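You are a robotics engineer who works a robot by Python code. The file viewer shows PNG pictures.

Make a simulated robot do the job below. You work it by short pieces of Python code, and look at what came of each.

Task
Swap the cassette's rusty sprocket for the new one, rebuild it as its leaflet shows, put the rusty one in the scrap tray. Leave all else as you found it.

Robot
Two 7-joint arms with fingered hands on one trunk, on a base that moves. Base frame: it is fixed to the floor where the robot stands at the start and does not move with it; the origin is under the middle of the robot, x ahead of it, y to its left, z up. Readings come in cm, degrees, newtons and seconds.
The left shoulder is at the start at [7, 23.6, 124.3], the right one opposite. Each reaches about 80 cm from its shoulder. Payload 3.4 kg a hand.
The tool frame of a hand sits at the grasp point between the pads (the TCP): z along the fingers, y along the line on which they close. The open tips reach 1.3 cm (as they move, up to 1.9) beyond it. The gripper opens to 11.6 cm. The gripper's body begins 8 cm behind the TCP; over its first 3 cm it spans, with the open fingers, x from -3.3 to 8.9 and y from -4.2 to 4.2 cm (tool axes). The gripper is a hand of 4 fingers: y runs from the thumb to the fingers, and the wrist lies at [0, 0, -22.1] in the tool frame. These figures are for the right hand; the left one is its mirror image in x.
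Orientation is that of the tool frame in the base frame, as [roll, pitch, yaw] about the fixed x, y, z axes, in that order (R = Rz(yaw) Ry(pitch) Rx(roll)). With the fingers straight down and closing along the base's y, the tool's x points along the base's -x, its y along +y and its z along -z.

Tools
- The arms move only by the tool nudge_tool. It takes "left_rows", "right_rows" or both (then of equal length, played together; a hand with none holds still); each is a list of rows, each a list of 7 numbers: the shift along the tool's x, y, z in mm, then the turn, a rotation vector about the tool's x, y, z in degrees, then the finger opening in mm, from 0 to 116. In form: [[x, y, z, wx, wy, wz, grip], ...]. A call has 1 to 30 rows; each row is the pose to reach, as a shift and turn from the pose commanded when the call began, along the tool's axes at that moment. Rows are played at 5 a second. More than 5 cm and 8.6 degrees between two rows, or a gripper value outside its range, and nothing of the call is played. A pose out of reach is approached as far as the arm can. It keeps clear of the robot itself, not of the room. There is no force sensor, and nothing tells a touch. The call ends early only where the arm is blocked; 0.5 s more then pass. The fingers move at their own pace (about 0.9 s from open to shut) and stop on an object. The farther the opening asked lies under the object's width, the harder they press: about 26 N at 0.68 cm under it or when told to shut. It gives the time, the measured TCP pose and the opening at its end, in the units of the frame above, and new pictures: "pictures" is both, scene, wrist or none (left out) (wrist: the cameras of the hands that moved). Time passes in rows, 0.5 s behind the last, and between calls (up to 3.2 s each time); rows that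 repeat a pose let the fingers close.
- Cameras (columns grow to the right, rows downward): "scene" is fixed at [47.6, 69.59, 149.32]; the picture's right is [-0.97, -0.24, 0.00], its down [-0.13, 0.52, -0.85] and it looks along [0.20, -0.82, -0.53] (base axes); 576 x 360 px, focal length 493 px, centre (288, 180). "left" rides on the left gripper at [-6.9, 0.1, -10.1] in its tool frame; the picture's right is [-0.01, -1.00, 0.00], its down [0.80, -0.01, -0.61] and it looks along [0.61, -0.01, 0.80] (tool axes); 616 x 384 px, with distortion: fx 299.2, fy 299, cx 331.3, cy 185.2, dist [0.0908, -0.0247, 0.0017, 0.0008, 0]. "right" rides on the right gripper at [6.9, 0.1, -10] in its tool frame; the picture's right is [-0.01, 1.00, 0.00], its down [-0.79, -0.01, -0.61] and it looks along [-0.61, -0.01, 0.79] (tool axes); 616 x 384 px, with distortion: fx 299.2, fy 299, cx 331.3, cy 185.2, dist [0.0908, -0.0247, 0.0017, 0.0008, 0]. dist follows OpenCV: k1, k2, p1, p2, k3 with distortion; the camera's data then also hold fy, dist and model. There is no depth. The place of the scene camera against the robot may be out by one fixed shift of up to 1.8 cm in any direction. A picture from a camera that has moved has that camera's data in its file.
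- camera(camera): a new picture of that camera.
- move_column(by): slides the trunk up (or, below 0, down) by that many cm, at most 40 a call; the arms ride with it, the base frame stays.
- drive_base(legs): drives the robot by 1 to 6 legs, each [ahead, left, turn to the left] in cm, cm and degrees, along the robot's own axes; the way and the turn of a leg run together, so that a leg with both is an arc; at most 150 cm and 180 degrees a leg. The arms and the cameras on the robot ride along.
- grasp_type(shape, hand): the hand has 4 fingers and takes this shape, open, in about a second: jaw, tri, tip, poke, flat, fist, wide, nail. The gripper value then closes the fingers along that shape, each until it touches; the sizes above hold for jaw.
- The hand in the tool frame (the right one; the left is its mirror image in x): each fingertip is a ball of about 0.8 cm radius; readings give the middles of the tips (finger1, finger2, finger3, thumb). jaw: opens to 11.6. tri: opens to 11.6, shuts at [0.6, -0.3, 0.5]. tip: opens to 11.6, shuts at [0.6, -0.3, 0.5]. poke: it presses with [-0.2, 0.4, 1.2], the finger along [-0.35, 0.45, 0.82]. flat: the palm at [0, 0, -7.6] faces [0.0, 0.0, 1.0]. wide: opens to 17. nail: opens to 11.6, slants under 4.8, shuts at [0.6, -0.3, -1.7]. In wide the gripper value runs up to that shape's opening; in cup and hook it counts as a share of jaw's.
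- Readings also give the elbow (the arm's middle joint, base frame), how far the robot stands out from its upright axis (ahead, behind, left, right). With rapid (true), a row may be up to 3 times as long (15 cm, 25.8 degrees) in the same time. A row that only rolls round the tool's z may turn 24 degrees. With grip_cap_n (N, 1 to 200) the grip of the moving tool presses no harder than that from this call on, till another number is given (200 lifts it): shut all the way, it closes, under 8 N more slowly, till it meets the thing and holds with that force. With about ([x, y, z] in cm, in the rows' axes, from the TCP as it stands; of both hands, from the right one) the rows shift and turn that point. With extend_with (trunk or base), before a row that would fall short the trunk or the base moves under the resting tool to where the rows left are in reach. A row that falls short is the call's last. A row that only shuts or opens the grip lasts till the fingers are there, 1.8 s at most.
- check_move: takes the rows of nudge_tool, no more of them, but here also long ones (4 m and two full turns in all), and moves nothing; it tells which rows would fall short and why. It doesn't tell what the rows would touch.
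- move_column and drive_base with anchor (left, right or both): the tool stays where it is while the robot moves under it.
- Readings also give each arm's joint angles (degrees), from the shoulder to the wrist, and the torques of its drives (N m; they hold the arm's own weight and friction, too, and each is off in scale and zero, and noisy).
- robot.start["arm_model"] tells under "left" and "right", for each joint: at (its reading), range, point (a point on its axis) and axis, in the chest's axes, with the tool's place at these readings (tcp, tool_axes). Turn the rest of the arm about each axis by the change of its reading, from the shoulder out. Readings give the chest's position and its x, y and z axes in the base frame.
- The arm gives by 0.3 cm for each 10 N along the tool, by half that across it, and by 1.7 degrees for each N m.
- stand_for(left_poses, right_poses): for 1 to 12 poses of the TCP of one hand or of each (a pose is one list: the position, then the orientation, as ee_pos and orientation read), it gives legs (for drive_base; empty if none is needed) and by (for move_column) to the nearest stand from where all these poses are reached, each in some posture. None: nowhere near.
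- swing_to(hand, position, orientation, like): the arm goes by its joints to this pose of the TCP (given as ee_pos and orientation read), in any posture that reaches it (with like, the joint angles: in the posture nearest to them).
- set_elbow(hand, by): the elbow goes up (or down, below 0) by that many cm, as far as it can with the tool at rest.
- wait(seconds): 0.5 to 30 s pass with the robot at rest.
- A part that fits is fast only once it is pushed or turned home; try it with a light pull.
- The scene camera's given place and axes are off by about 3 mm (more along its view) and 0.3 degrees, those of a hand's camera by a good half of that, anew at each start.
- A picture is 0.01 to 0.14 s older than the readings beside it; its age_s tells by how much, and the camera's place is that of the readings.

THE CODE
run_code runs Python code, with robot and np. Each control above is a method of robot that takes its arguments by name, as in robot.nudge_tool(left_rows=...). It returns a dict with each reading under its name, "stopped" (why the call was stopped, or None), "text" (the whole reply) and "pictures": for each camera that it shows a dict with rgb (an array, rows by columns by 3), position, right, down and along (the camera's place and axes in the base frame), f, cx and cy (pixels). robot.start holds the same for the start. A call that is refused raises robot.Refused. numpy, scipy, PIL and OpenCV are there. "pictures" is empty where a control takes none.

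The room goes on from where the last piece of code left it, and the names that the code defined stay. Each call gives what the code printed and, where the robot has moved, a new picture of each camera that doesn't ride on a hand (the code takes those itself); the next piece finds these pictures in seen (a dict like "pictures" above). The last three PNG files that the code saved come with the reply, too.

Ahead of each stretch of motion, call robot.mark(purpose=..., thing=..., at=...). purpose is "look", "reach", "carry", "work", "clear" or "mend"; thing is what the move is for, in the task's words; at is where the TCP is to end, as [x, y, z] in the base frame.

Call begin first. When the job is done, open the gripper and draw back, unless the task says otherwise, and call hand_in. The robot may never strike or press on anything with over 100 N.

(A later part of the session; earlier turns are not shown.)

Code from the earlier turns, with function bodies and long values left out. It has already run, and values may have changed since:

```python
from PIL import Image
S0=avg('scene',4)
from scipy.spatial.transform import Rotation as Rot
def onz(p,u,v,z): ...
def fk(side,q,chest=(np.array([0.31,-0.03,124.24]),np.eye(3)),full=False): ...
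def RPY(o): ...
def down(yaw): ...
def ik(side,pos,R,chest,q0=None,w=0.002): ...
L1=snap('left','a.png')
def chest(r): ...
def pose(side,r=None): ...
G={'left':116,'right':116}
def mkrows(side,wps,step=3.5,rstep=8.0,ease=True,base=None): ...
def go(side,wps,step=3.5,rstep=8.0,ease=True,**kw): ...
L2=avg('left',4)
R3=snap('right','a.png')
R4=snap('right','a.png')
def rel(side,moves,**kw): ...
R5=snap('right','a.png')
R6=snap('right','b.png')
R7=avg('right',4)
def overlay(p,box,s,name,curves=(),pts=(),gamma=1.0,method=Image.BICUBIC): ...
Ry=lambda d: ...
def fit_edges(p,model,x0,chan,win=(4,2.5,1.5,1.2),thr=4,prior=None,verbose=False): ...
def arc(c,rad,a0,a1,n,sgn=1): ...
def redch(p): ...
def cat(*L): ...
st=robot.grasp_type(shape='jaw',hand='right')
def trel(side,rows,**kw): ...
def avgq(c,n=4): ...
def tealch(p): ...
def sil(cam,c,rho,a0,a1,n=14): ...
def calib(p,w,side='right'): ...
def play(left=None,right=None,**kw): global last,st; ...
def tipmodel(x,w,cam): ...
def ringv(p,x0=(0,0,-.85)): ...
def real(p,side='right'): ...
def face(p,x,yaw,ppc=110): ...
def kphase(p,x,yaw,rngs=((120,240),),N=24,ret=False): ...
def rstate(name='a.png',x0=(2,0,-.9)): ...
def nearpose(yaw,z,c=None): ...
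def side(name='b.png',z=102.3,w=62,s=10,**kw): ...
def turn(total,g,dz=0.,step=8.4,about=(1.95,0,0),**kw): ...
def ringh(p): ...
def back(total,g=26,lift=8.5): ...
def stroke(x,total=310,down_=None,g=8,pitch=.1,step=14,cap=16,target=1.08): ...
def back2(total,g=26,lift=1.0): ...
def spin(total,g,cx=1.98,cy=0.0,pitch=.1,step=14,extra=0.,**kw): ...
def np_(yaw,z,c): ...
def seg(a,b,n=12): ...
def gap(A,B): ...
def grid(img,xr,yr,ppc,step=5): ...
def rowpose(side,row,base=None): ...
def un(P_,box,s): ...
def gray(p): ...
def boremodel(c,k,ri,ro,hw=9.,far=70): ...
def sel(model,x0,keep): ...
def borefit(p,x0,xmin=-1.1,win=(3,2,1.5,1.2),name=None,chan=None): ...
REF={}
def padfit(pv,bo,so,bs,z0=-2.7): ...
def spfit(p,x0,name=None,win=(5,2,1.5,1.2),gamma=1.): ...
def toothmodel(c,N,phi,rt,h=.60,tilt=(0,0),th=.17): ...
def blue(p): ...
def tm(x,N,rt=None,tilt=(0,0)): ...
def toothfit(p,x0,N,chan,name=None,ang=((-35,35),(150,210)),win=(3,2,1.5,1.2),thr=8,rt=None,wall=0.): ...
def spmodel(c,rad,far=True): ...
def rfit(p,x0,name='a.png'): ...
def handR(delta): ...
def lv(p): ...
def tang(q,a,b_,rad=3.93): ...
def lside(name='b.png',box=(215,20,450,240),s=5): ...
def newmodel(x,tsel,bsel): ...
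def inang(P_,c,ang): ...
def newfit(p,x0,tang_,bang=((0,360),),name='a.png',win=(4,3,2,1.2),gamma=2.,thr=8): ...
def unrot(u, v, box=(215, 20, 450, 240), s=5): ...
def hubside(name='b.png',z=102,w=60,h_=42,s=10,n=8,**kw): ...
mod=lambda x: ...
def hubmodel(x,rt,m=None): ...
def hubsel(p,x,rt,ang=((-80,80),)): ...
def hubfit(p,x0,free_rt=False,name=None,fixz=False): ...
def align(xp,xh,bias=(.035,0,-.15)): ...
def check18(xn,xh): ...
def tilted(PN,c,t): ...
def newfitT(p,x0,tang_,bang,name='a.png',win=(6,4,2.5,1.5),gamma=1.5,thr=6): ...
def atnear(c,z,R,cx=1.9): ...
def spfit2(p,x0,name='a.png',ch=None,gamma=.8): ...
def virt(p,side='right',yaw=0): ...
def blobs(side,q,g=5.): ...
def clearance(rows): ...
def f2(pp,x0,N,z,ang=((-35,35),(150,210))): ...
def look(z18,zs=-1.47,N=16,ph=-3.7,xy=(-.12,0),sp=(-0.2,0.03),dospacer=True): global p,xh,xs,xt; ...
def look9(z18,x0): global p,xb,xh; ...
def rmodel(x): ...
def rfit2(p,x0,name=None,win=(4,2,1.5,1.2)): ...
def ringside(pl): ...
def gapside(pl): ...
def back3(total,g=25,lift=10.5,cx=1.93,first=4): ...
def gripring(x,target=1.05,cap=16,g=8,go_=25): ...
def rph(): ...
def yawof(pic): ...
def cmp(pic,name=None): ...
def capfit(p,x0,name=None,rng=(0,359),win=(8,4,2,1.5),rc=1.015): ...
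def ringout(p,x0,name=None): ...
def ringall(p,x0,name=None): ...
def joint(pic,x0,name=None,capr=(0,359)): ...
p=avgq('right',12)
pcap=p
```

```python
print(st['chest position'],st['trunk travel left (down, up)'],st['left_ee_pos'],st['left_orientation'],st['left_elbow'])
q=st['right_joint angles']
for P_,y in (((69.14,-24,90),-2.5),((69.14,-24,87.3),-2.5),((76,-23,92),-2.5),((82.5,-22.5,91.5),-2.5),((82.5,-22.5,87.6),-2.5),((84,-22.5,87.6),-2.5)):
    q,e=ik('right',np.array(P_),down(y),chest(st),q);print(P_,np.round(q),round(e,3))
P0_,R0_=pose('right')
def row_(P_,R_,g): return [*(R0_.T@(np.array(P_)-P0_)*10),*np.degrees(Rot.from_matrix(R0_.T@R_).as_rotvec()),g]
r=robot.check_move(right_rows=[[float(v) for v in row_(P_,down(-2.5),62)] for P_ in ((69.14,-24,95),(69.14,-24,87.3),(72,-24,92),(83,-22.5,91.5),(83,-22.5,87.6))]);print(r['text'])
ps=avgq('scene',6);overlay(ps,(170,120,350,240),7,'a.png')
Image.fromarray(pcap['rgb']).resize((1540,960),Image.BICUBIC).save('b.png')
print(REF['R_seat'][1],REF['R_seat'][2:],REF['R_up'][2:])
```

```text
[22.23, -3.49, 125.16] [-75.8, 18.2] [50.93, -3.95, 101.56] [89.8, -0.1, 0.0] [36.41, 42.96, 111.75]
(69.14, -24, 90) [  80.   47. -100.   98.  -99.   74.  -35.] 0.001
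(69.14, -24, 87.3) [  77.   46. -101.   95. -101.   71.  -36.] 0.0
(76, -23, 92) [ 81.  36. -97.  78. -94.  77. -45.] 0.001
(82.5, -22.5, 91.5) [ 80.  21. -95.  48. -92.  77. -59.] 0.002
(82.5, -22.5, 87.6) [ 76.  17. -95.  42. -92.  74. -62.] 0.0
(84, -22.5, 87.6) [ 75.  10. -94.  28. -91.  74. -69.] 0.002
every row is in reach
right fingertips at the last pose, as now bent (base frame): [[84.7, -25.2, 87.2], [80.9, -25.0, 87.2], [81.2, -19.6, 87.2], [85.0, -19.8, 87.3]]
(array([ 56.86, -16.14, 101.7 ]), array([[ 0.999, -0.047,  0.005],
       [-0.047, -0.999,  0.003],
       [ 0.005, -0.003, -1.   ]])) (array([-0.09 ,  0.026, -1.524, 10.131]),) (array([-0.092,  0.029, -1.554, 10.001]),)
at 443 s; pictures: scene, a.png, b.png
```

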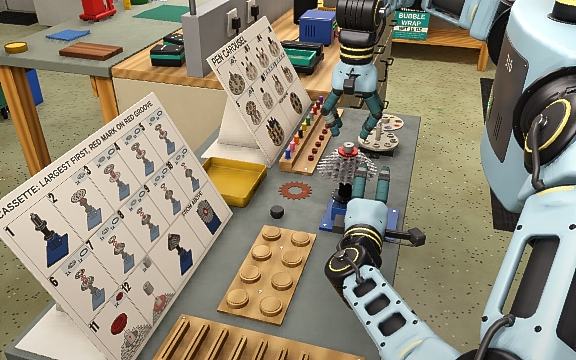

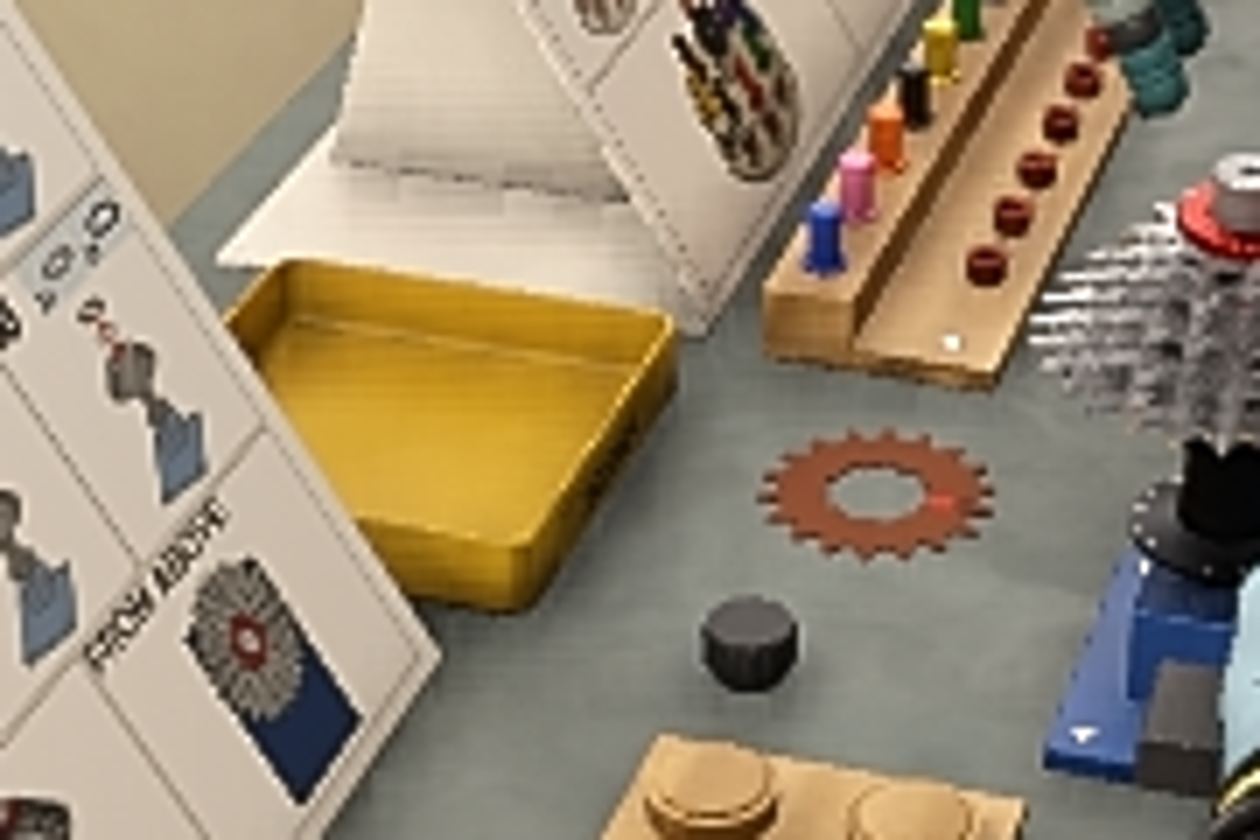

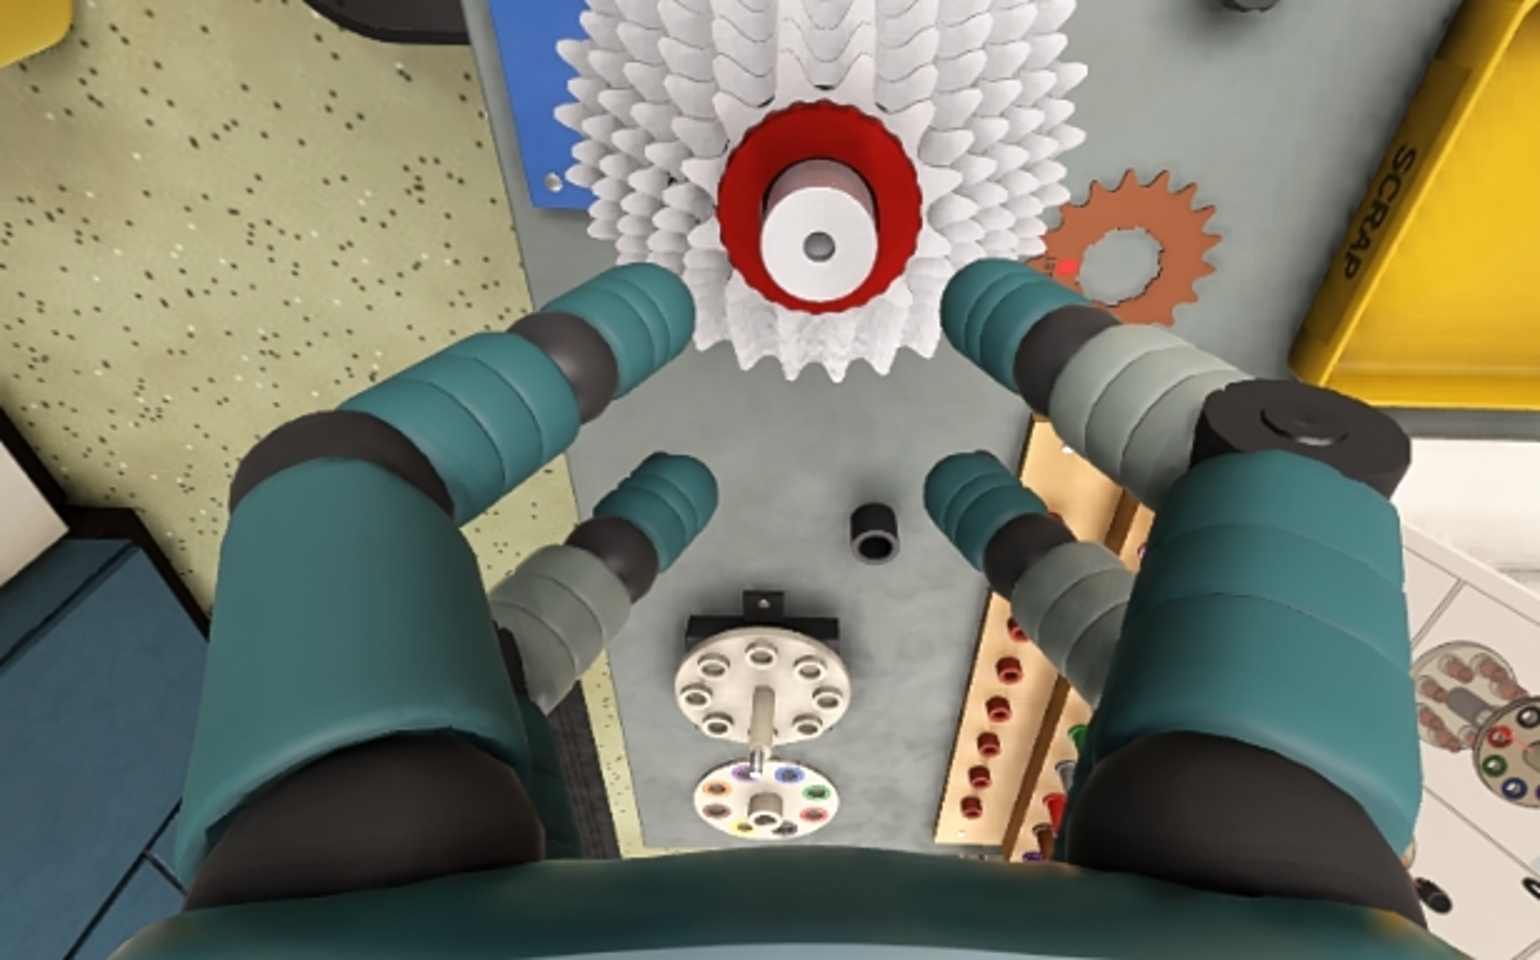

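```python
rowsR=mkrows('right',[((58.5,-19,107.2),down(80),44),((66,-22.5,104),down(35),56),((69,-24,96),down(0),62),((69.14,-24,88.8),down(-2.5),62,2.5)],step=3.5)
print(len(rowsR),clearance(rowsR))
q=st['right_joint angles']
def cassgap(B):
    out=99
    for b in B:
        c,r_=b[0],b[1]
        for z,rad in ((98.2,6),(100,4.2),(101.4,2.7),(103.3,1.1),(90,3),(94,3)):
            d=np.hypot(max(np.hypot(c[0]-56.9,c[1]+16.15)-rad,0),c[2]-z)-r_;out=min(out,d)
    return round(out,1)
B=blobs('right',q,4);print(B[:3])
```

```text
16 [10.3, 10.7, 11.0, 11.3, 11.8, 12.7, 13.9, 14.9, 15.2, 15.8, 16.8, 17.5, 17.8, 18.0, 18.4, 18.7]
[(array([ 47.451, -47.082, 127.979]), 4.6, 'fore'), (array([ 48.284, -44.44 , 128.04 ]), 4.6, 'fore'), (array([ 49.117, -41.798, 128.101]), 4.6, 'fore')]
at 443 s; pictures: none, as the robot has not moved
```

```python
q=st['right_joint angles'];g_=[]
for r_ in rowsR:
    q,e=ik('right',*rowpose('right',r_),chest(st),q);g_.append(cassgap(blobs('right',q,r_[6]/10)))
print(g_)
for P_ in ((69.14,-24,87.3),(76,-23,92),(83,-22.5,91.5),(83,-22.5,87.6)):
    q,e=ik('right',np.array(P_),down(-2.5),chest(st),q);print(P_,cassgap(blobs('right',q,6.2)),np.round(fk('right',q,chest(st),True)[2][3],1))
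Rl=RPY([110,0,5]);rowsL=mkrows('left',[((46,2,111),Rl,64)],step=1.2)
ql=st['left_joint angles']
for r_ in rowsL:
    ql,e=ik('left',*rowpose('left',r_),chest(st),ql)
print(len(rowsL),np.round(ql),e,fk('left',ql,chest(st),True)[2][3])
if min(g_)>1.2:
    robot.mark(purpose='reach',thing='rusty sprocket',at=[69.14,-24,87.4])
    play(left=rowsL,right=rowsR)
    p=avgq('right',8);a_=p['rgb'].astype(float)
    xt,q_=toothfit(p,[0,0,-2.87,10],18,-a_[...,2],'a.png',ang=((-45,45),(150,210)),win=(8,5,3,2,1.2),wall=.17);print(xt,q_)
```

```text
[np.float64(2.0), np.float64(2.3), np.float64(1.8), np.float64(1.6), np.float64(2.4), np.float64(3.1), np.float64(3.3), np.float64(3.4), np.float64(2.7), np.float64(2.0), np.float64(2.3), np.float64(3.0), np.float64(3.4), np.float64(3.8), np.float64(4.2), np.float64(4.1)]
(69.14, -24, 87.3) 3.6 [ 49.6 -44.5 120.7]
(76, -23, 92) 10.2 [ 52.5 -40.8 121.9]
(83, -22.5, 91.5) 16.0 [ 55.3 -33.2 120.6]
(83, -22.5, 87.6) 13.6 [ 55.2 -31.4 118.6]
12 [ 54.  85. -77. 141. -30.  37.  94.] 5.382124946296618 [ 33.442  47.262 122.621]
left t 445.3 pos [48.42, -0.74, 106.43] ori [100.4, -0.1, 2.8] w 6.36 q [36.4, 81.4, -74.0, 144.8, -26.0, 20.3, 76.0] stopped None
   tips [[-1.86, 3.97, 0.5], [1.88, 4.03, 0.52], [1.94, -3.95, 0.5], [-1.93, -3.98, 0.51]] tq [3.74, 2.84, 5.16, 2.79, 0.37, 0.17, -0.07]
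right t 445.3 pos [64.91, -22.05, 104.45] ori [-180.0, 0.2, 41.1] w 5.34 q [98.7, 52.8, -96.2, 114.4, -84.9, 88.7, -69.8] stopped None
   tips [[1.87, 3.52, 0.45], [-1.96, 3.45, 0.39], [-1.85, -3.55, 0.49], [1.93, -3.54, 0.45]] tq [11.26, -0.6, 8.98, -0.07, -0.23, -0.07, 0.08]
[-1.184 -0.743 -6.932 21.204] (7, 91, 0.19)
at 445 s; pictures: scene, a.png
```

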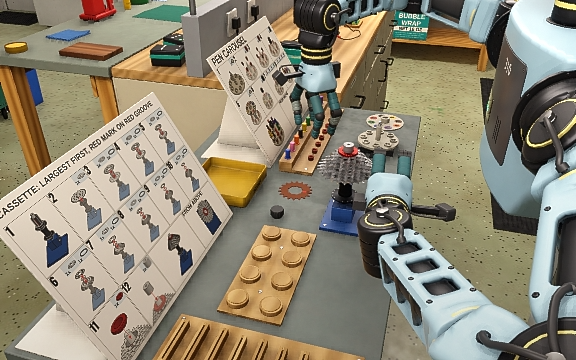

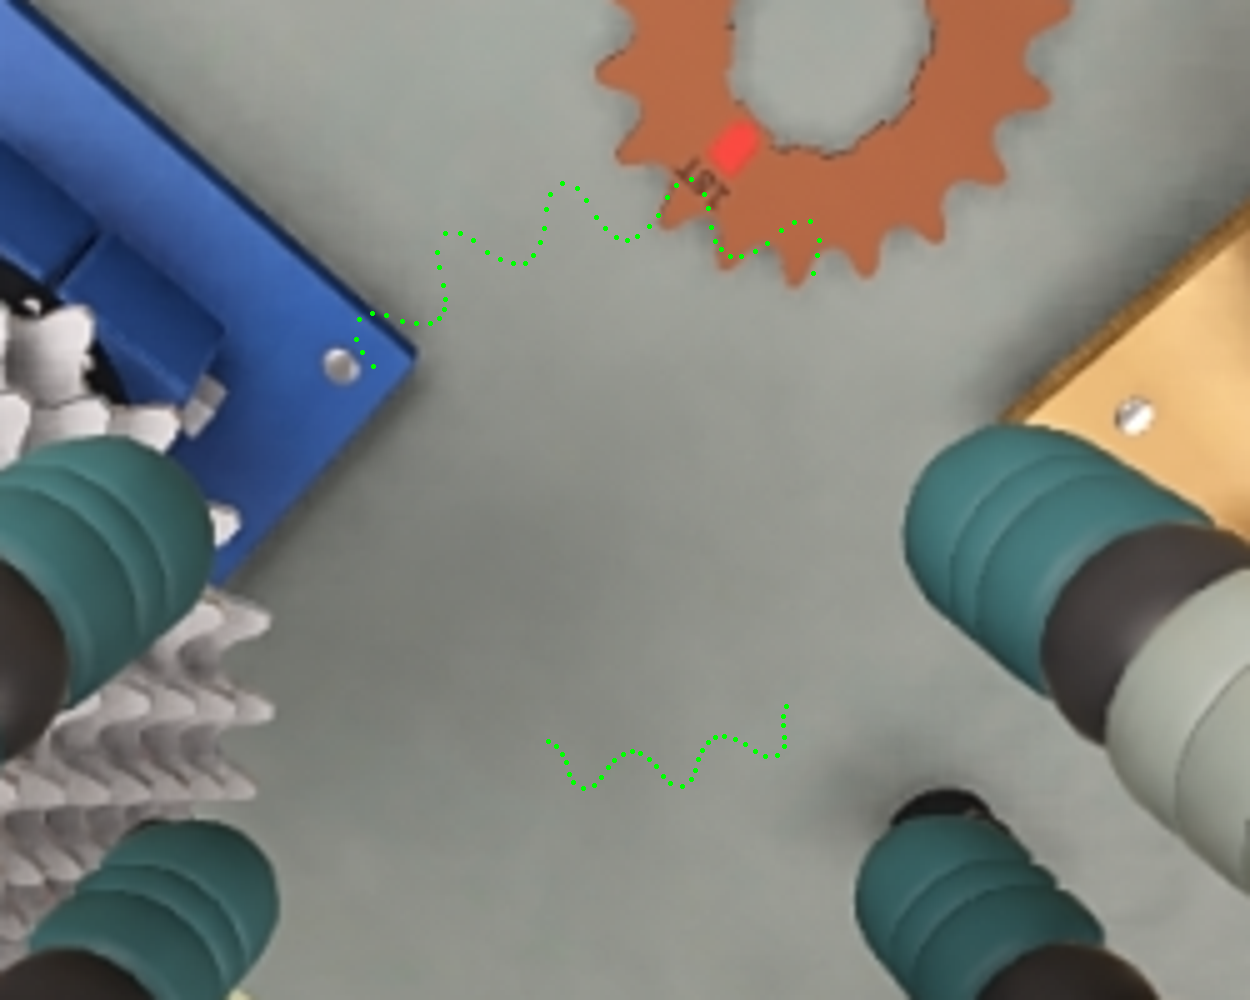

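```python
print(st['text'][:600])
G['right']=54
rowsR=mkrows('right',[((67,-23,102.5),down(25),58),((69,-24,96),down(0),62),((69.14,-24,88.8),down(-2.5),62,2.5)],step=3.5)
q=st['right_joint angles'];g_=[]
for r_ in rowsR:
    q,e=ik('right',*rowpose('right',r_),chest(st),q);g_.append(cassgap(blobs('right',q,r_[6]/10)))
print(np.round(g_,1))
if min(g_)>1.5:
    play(right=rowsR)
    p=avgq('right',8);a_=p['rgb'].astype(float)
    xt,q_=toothfit(p,[0,0,-2.87,10],18,-a_[...,2],'a.png',ang=((-45,45),(150,210)),win=(8,5,3,2,1.2),wall=.17);print(xt,q_)
```

```text
t: 445.3
left_ee_pos: [48.42, -0.74, 106.43]
left_orientation: [100.4, -0.1, 2.8]
left_grip_width: 6.36
left_shape: jaw
left_fingertips: [[-1.86, 3.97, 0.5], [1.88, 4.03, 0.52], [1.94, -3.95, 0.5], [-1.93, -3.98, 0.51]]
left_joint angles: [36.4, 81.4, -74.0, 144.8, -26.0, 20.3, 76.0]
left_joint torques: [3.74, 2.84, 5.16, 2.79, 0.37, 0.17, -0.07]
left_elbow: [33.66, 46.86, 119.81]
left hand out of reach, approached as far as the arm can: row 7 (row 7: joint 4 at its end (1 is at the shoulder); short by 0.9 cm and 1.0 degrees)
right_ee_pos: [64.91, -22.05, 104.45]
right_orientation: [-180.0, 0.
[3.2 3.1 3.  2.3 2.5 3.2 3.4 3.8 4.2 4.1]
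right t 447.7 pos [69.19, -23.91, 88.93] ori [-179.9, -0.1, -2.4] w 6.0 q [82.8, 46.4, -104.7, 97.6, -98.1, 70.8, -34.4] stopped None
   tips [[1.85, 3.7, 0.54], [-1.92, 3.75, 0.44], [-1.89, -3.76, 0.47], [1.98, -3.79, 0.41]] tq [12.19, 0.28, 8.64, 0.55, -0.26, -0.11, 0.1]
[-0.146 -0.136 -3.019  9.724] (87, 91, 0.18)
at 448 s; pictures: scene, a.png
```

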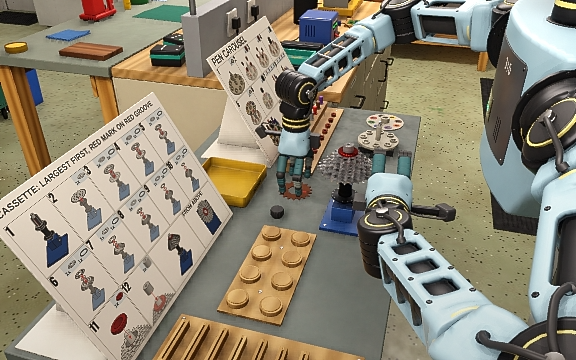

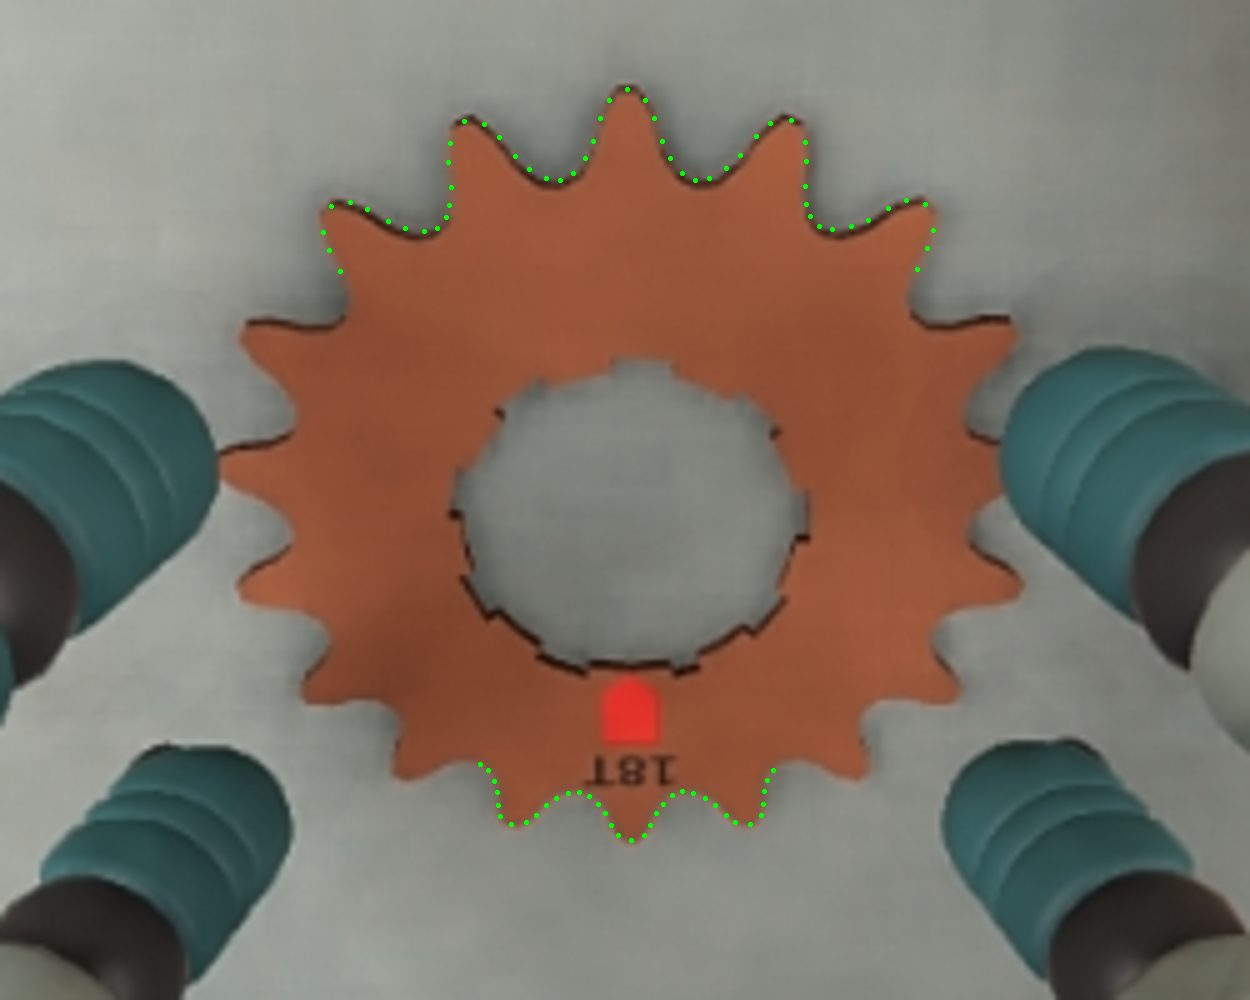

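```python
trel('right',[[-.5,1.3,7,0,0,0,62],[-.5,1.3,13,0,0,0,62],[-.5,1.3,17,0,0,0,62]],grip_cap_n=12)
def rf(x0,name):
    p=avgq('right',8);a_=p['rgb'].astype(float)
    xt,q_=toothfit(p,x0,18,-a_[...,2],name,ang=((-40,40),(152,208)),win=(5,3,2,1.2),wall=.17);print(xt,q_);return xt
xt=rf([-.09,0,-1.5,9.8],'a.png')
if abs(xt[0]+.09)<.15 and abs(xt[1])<.15 and xt[2]>-1.65:
    trel('right',[[0,0,0,0,0,0,38],[0,0,0,0,0,0,38]],grip_cap_n=12)
    xt=rf(xt,'b.png')
```

```text
right t 448.6 pos [69.23, -23.95, 87.39] ori [-179.9, -0.1, -2.3] w 6.0 q [81.1, 45.8, -105.3, 96.3, -99.2, 69.0, -34.7] stopped None
   tips [[1.85, 3.7, 0.54], [-1.92, 3.75, 0.44], [-1.89, -3.76, 0.47], [1.98, -3.79, 0.41]] tq [10.99, 0.44, 7.87, 0.32, -0.25, -0.16, 0.01]
[-0.096 -0.017 -1.457  9.634] (79, 82, 0.25)
right t 449.3 pos [69.23, -23.93, 87.41] ori [-179.9, -0.2, -2.3] w 5.1 q [81.1, 45.8, -105.3, 96.2, -99.2, 69.0, -34.7] stopped None
   tips [[1.91, 3.41, 0.38], [-1.91, 3.29, 0.41], [-1.87, -3.3, 0.42], [1.87, -3.35, 0.39]] tq [11.04, -0.21, 7.08, 0.19, -0.2, -0.03, 0.03]
[-0.097 -0.016 -1.462  9.649] (78, 82, 0.19)
at 449 s; pictures: scene, a.png, b.png
```

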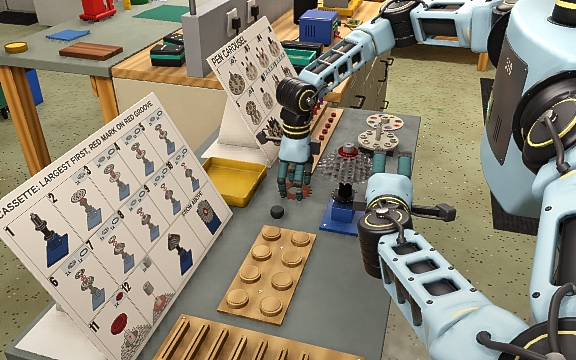

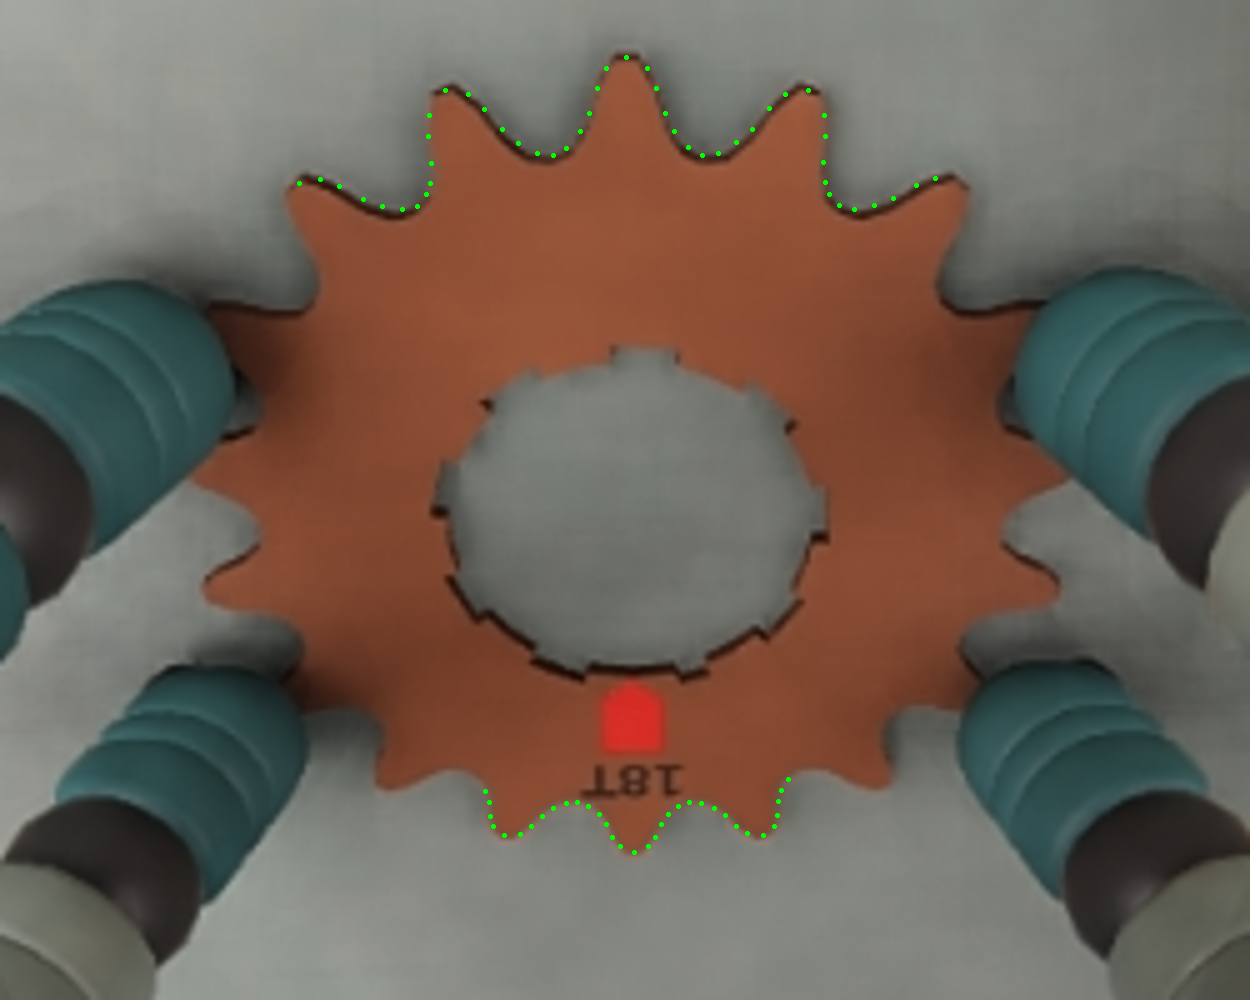

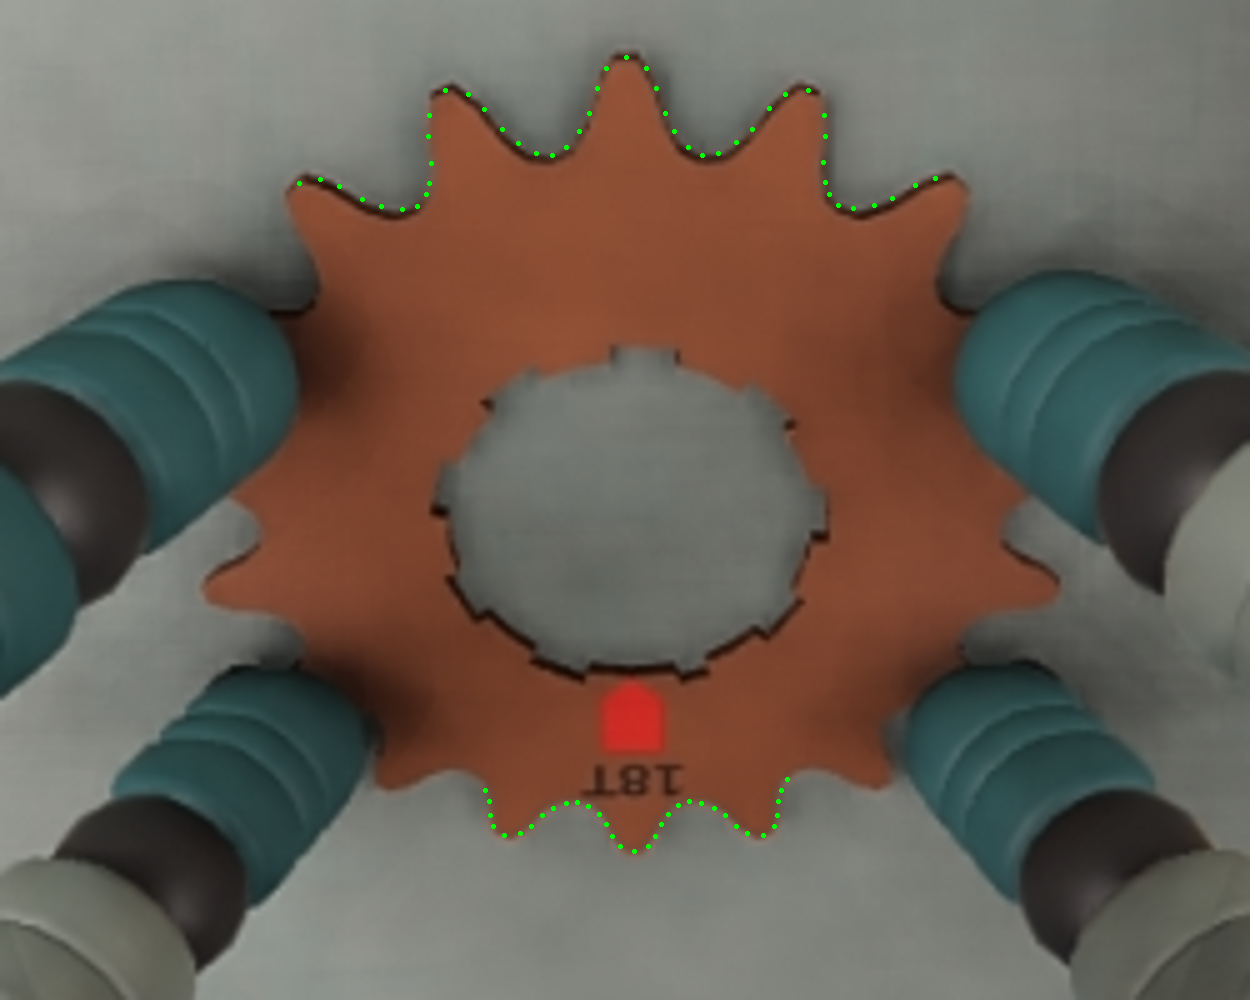

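```python
robot.mark(purpose='carry',thing='rusty sprocket',at=[83.0,-22.5,87.7])
rel('right',[(0,0,.25,0,38),(0,0,.7,0,38),(0,0,1.4,0,38),(0,0,2.1,0,38)])
xt=rf(xt,'a.png')
if xt[2]>-1.62 and abs(xt[0]+.1)<.2:
    go('right',[((70.8,-23.8,91.6),down(-2.4),38),((76,-23.2,92),None,None),((81.5,-22.6,91.8),None,None),((83.0,-22.5,91.0),None,None,1.8)],step=2.5)
    xt=rf(xt,'a.png')
    p=avgq('right',6);Image.fromarray(p['rgb']).resize((1540,960),Image.BICUBIC).save('b.png')
    ps=avgq('scene',6);overlay(ps,(170,110,350,230),7,'c.png')
```

```text
right t 450.6 pos [69.22, -23.92, 89.26] ori [-179.8, -0.2, -2.4] w 5.02 q [82.9, 47.0, -104.2, 98.2, -98.1, 71.2, -34.4] stopped None
   tips [[1.91, 3.41, 0.38], [-1.91, 3.29, 0.41], [-1.89, -3.2, 0.48], [1.87, -3.35, 0.39]] tq [13.2, 0.04, 9.41, 0.4, -0.15, -0.01, 0.05]
[-0.102 -0.04  -1.533  9.598] (75, 82, 0.23)
right t 453.0 pos [82.96, -22.4, 91.0] ori [-179.9, -0.1, -2.4] w 5.03 q [80.9, 19.9, -98.1, 47.2, -88.7, 75.6, -59.8] stopped None
   tips [[1.92, 3.34, 0.47], [-1.91, 3.29, 0.41], [-1.89, -3.2, 0.48], [1.87, -3.35, 0.39]] tq [16.89, 0.13, 6.74, 0.35, -0.23, -0.08, 0.13]
[-0.075 -0.053 -1.483  9.59 ] (35, 82, 0.2)
at 453 s; pictures: scene, a.png, b.png, c.png
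```

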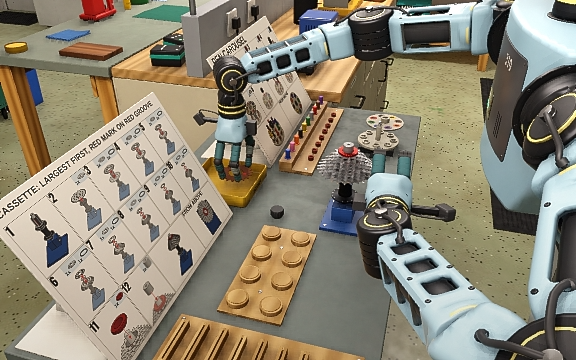

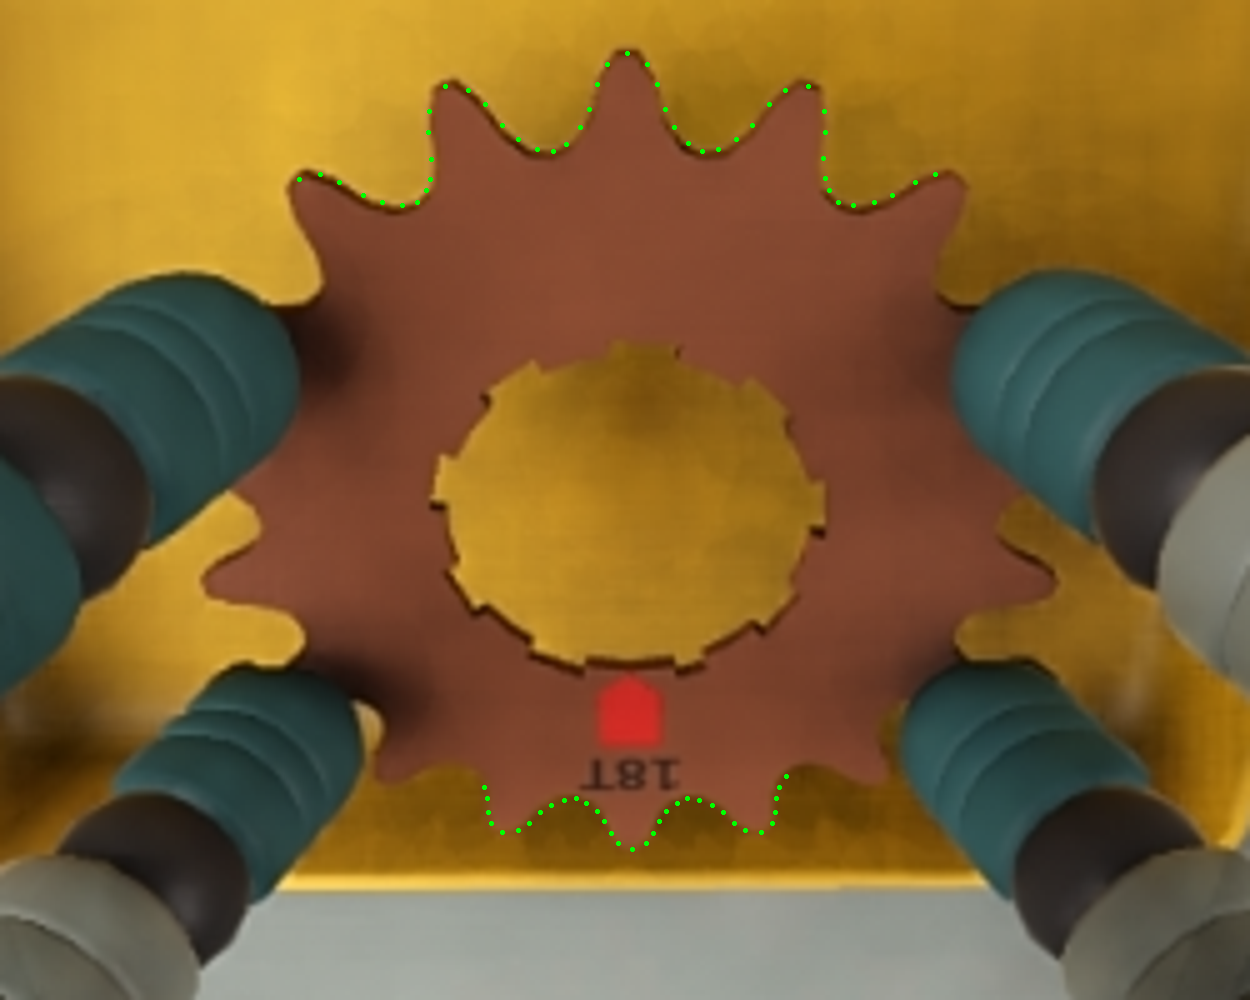

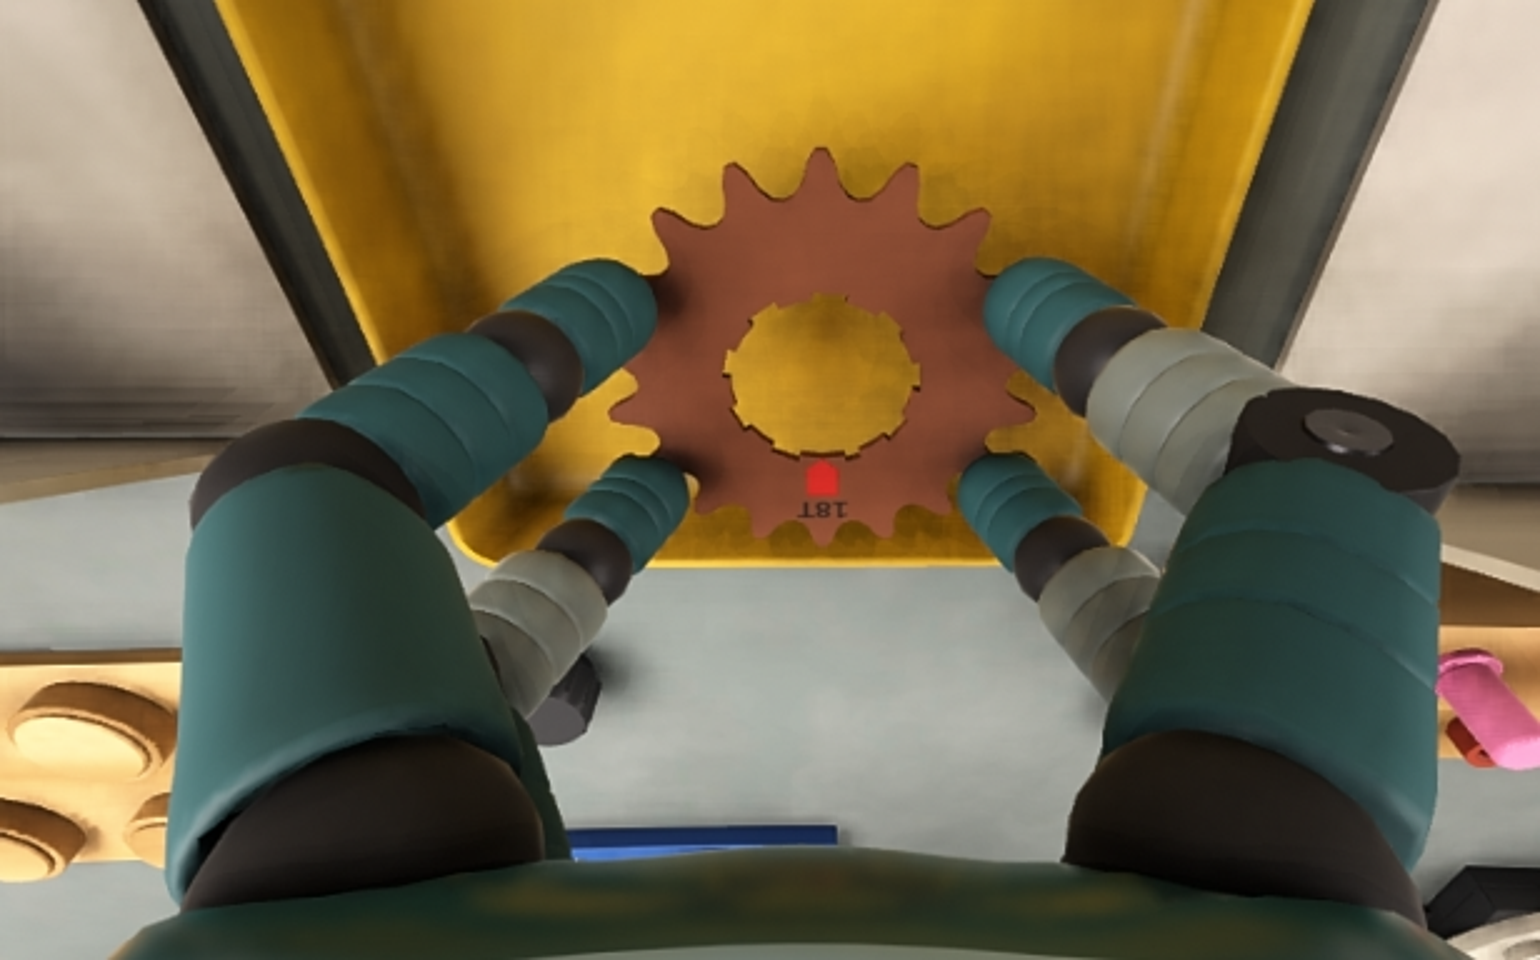

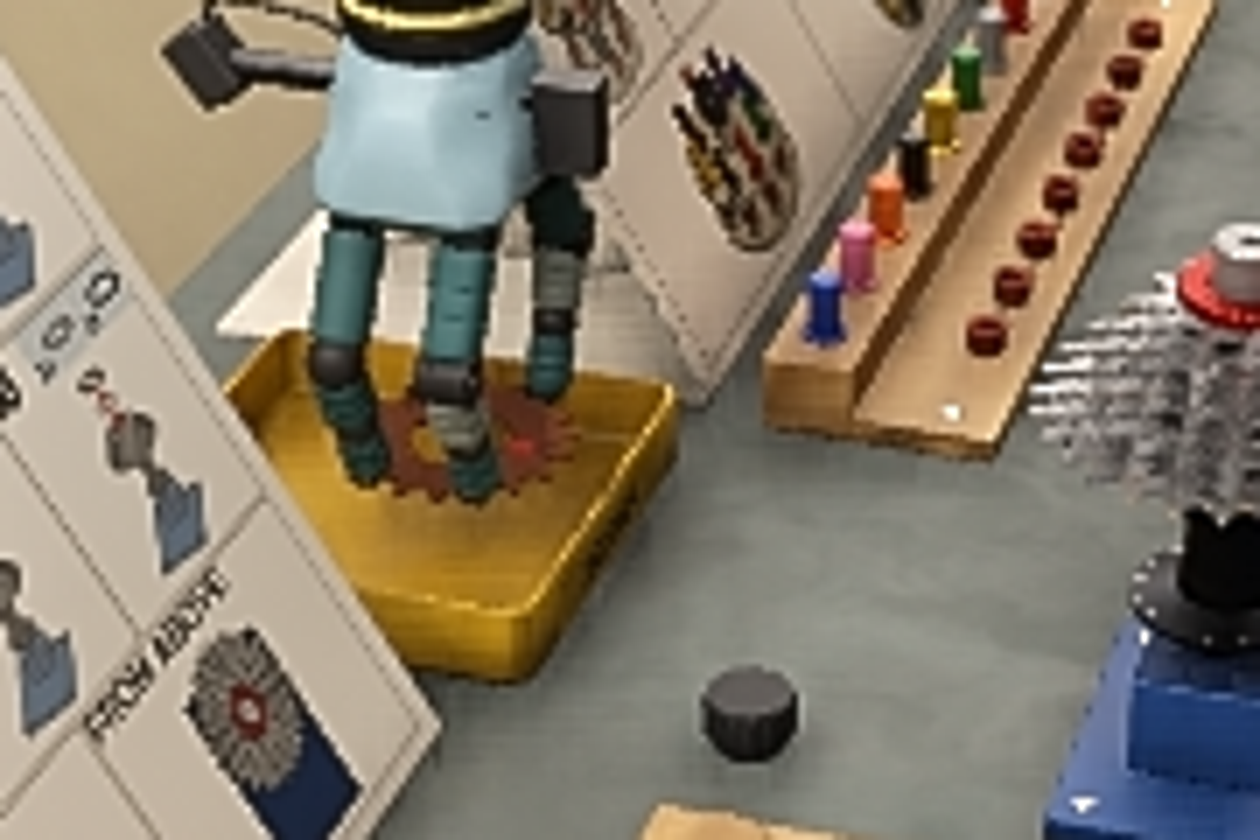

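```python
pr_=real(p)
print('near rim',onz(pr_,820/2.5,560/2.5,88.7),'sides',onz(pr_,330/2.5,235/2.5,88.7),onz(pr_,1240/2.5,235/2.5,88.7))
rel('right',[(0,0,-1.2,0,38),(0,0,-2.3,0,38),(0,0,-3.0,0,38),(0,0,-3.4,0,38)])
xt=rf(xt,'a.png')
ps=avgq('scene',6);overlay(ps,(170,110,350,230),7,'c.png')
```

```text
near rim [ 77.546 -22.183  88.7  ] sides [ 85.541 -14.513  88.7  ] [ 84.786 -29.611  88.7  ]
right t 454.2 pos [82.88, -22.49, 87.83] ori [-179.9, -0.1, -2.4] w 5.02 q [77.3, 17.0, -98.4, 41.5, -89.1, 72.6, -62.3] stopped None
   tips [[1.92, 3.34, 0.47], [-1.91, 3.29, 0.41], [-1.89, -3.2, 0.48], [1.87, -3.35, 0.39]] tq [14.29, -0.75, 5.69, -0.19, -0.13, -0.1, 0.03]
[-0.09  -0.042 -1.544  9.439] (60, 82, 0.2)
at 454 s; pictures: scene, a.png, c.png
```

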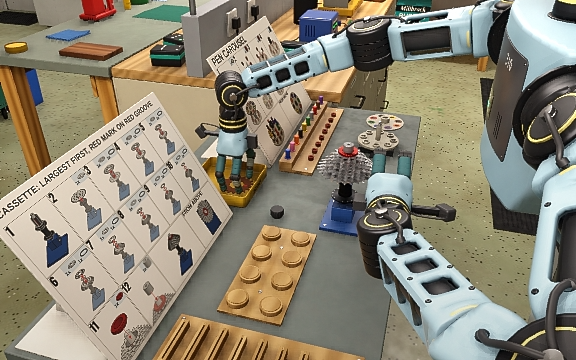

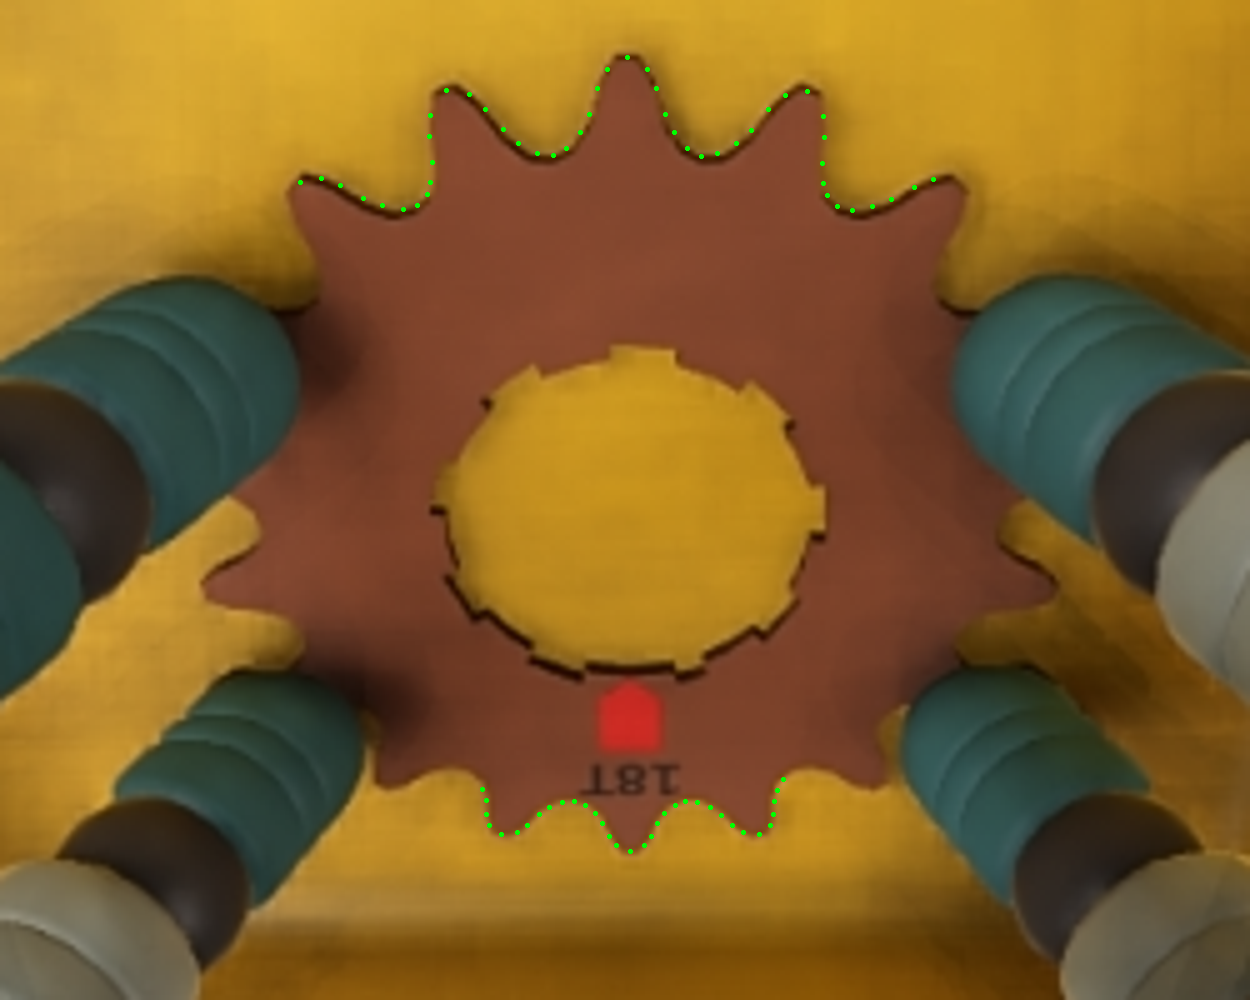

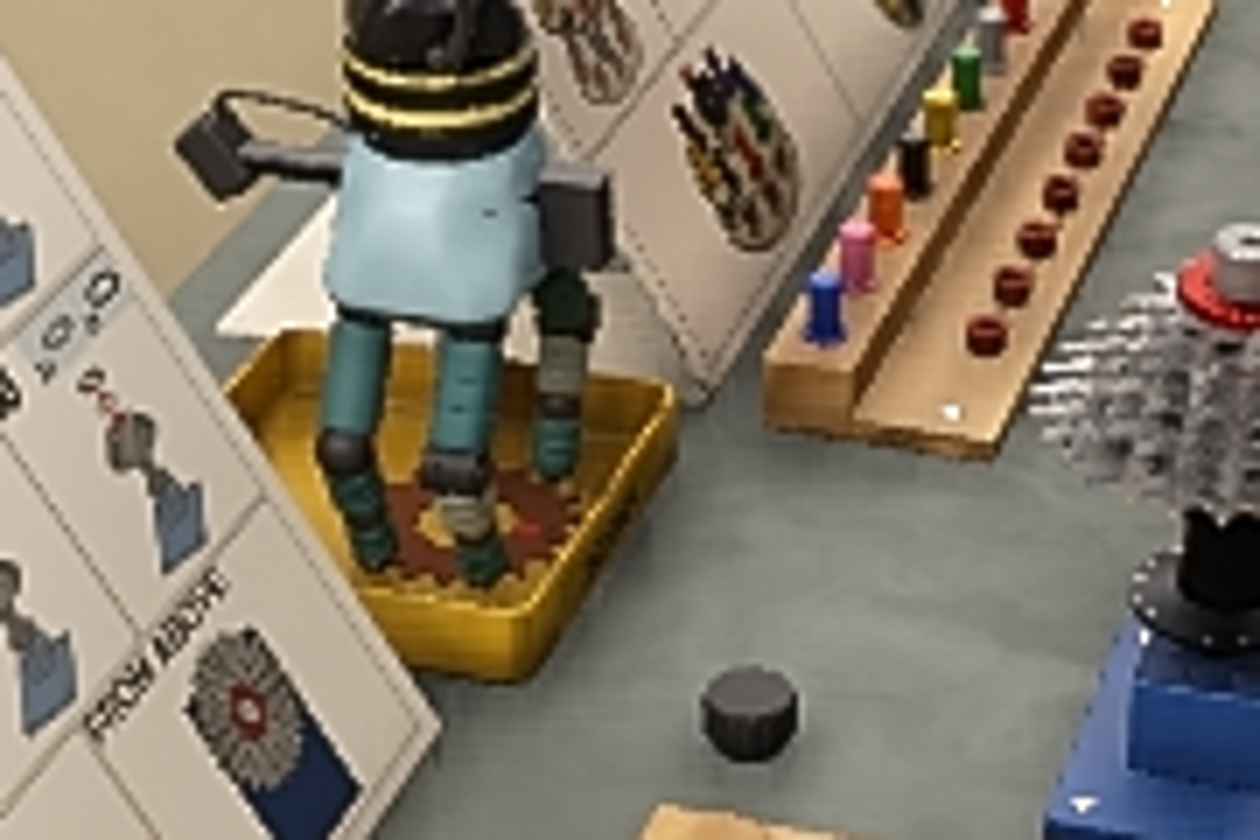

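```python
robot.mark(purpose='clear',thing='rusty sprocket',at=[73,-25,111])
rel('right',[(0,0,.2,0,38),(0,0,.2,0,60),(0,0,1.2,0,60),(-.1,0,3.5,0,60),(-.5,0,6.5,0,62),(-1.8,-.3,10,0,66),(-4,-.9,14,0,70),(-6.5,-1.6,18,0,74),(-8.8,-2.2,21.5,0,78),(-10,-2.5,23.4,0,80)])
p=avgq('right',6);Image.fromarray(p['rgb']).resize((1540,960),Image.BICUBIC).save('a.png')
ps=avgq('scene',8)
Image.fromarray(np.vstack([S0['rgb'],ps['rgb']])).resize((1152,1440),Image.BICUBIC).save('b.png')
pl=avgq('left',8);Image.fromarray(pl['rgb']).rotate(-90,expand=True).resize((960,1540),Image.BICUBIC).save('c.png')
```

```text
right t 457.3 pos [72.93, -25.18, 110.97] ori [-179.9, -0.2, -2.4] w 7.95 q [102.9, 46.0, -92.9, 91.7, -81.0, 95.9, -41.6] stopped None
   tips [[1.88, 4.78, 0.54], [-1.94, 4.88, 0.52], [-1.9, -4.81, 0.56], [1.92, -4.77, 0.47]] tq [13.11, -1.54, 9.56, -0.48, -0.13, 0.01, 0.0]
at 457 s; pictures: scene, a.png, b.png, c.png
```

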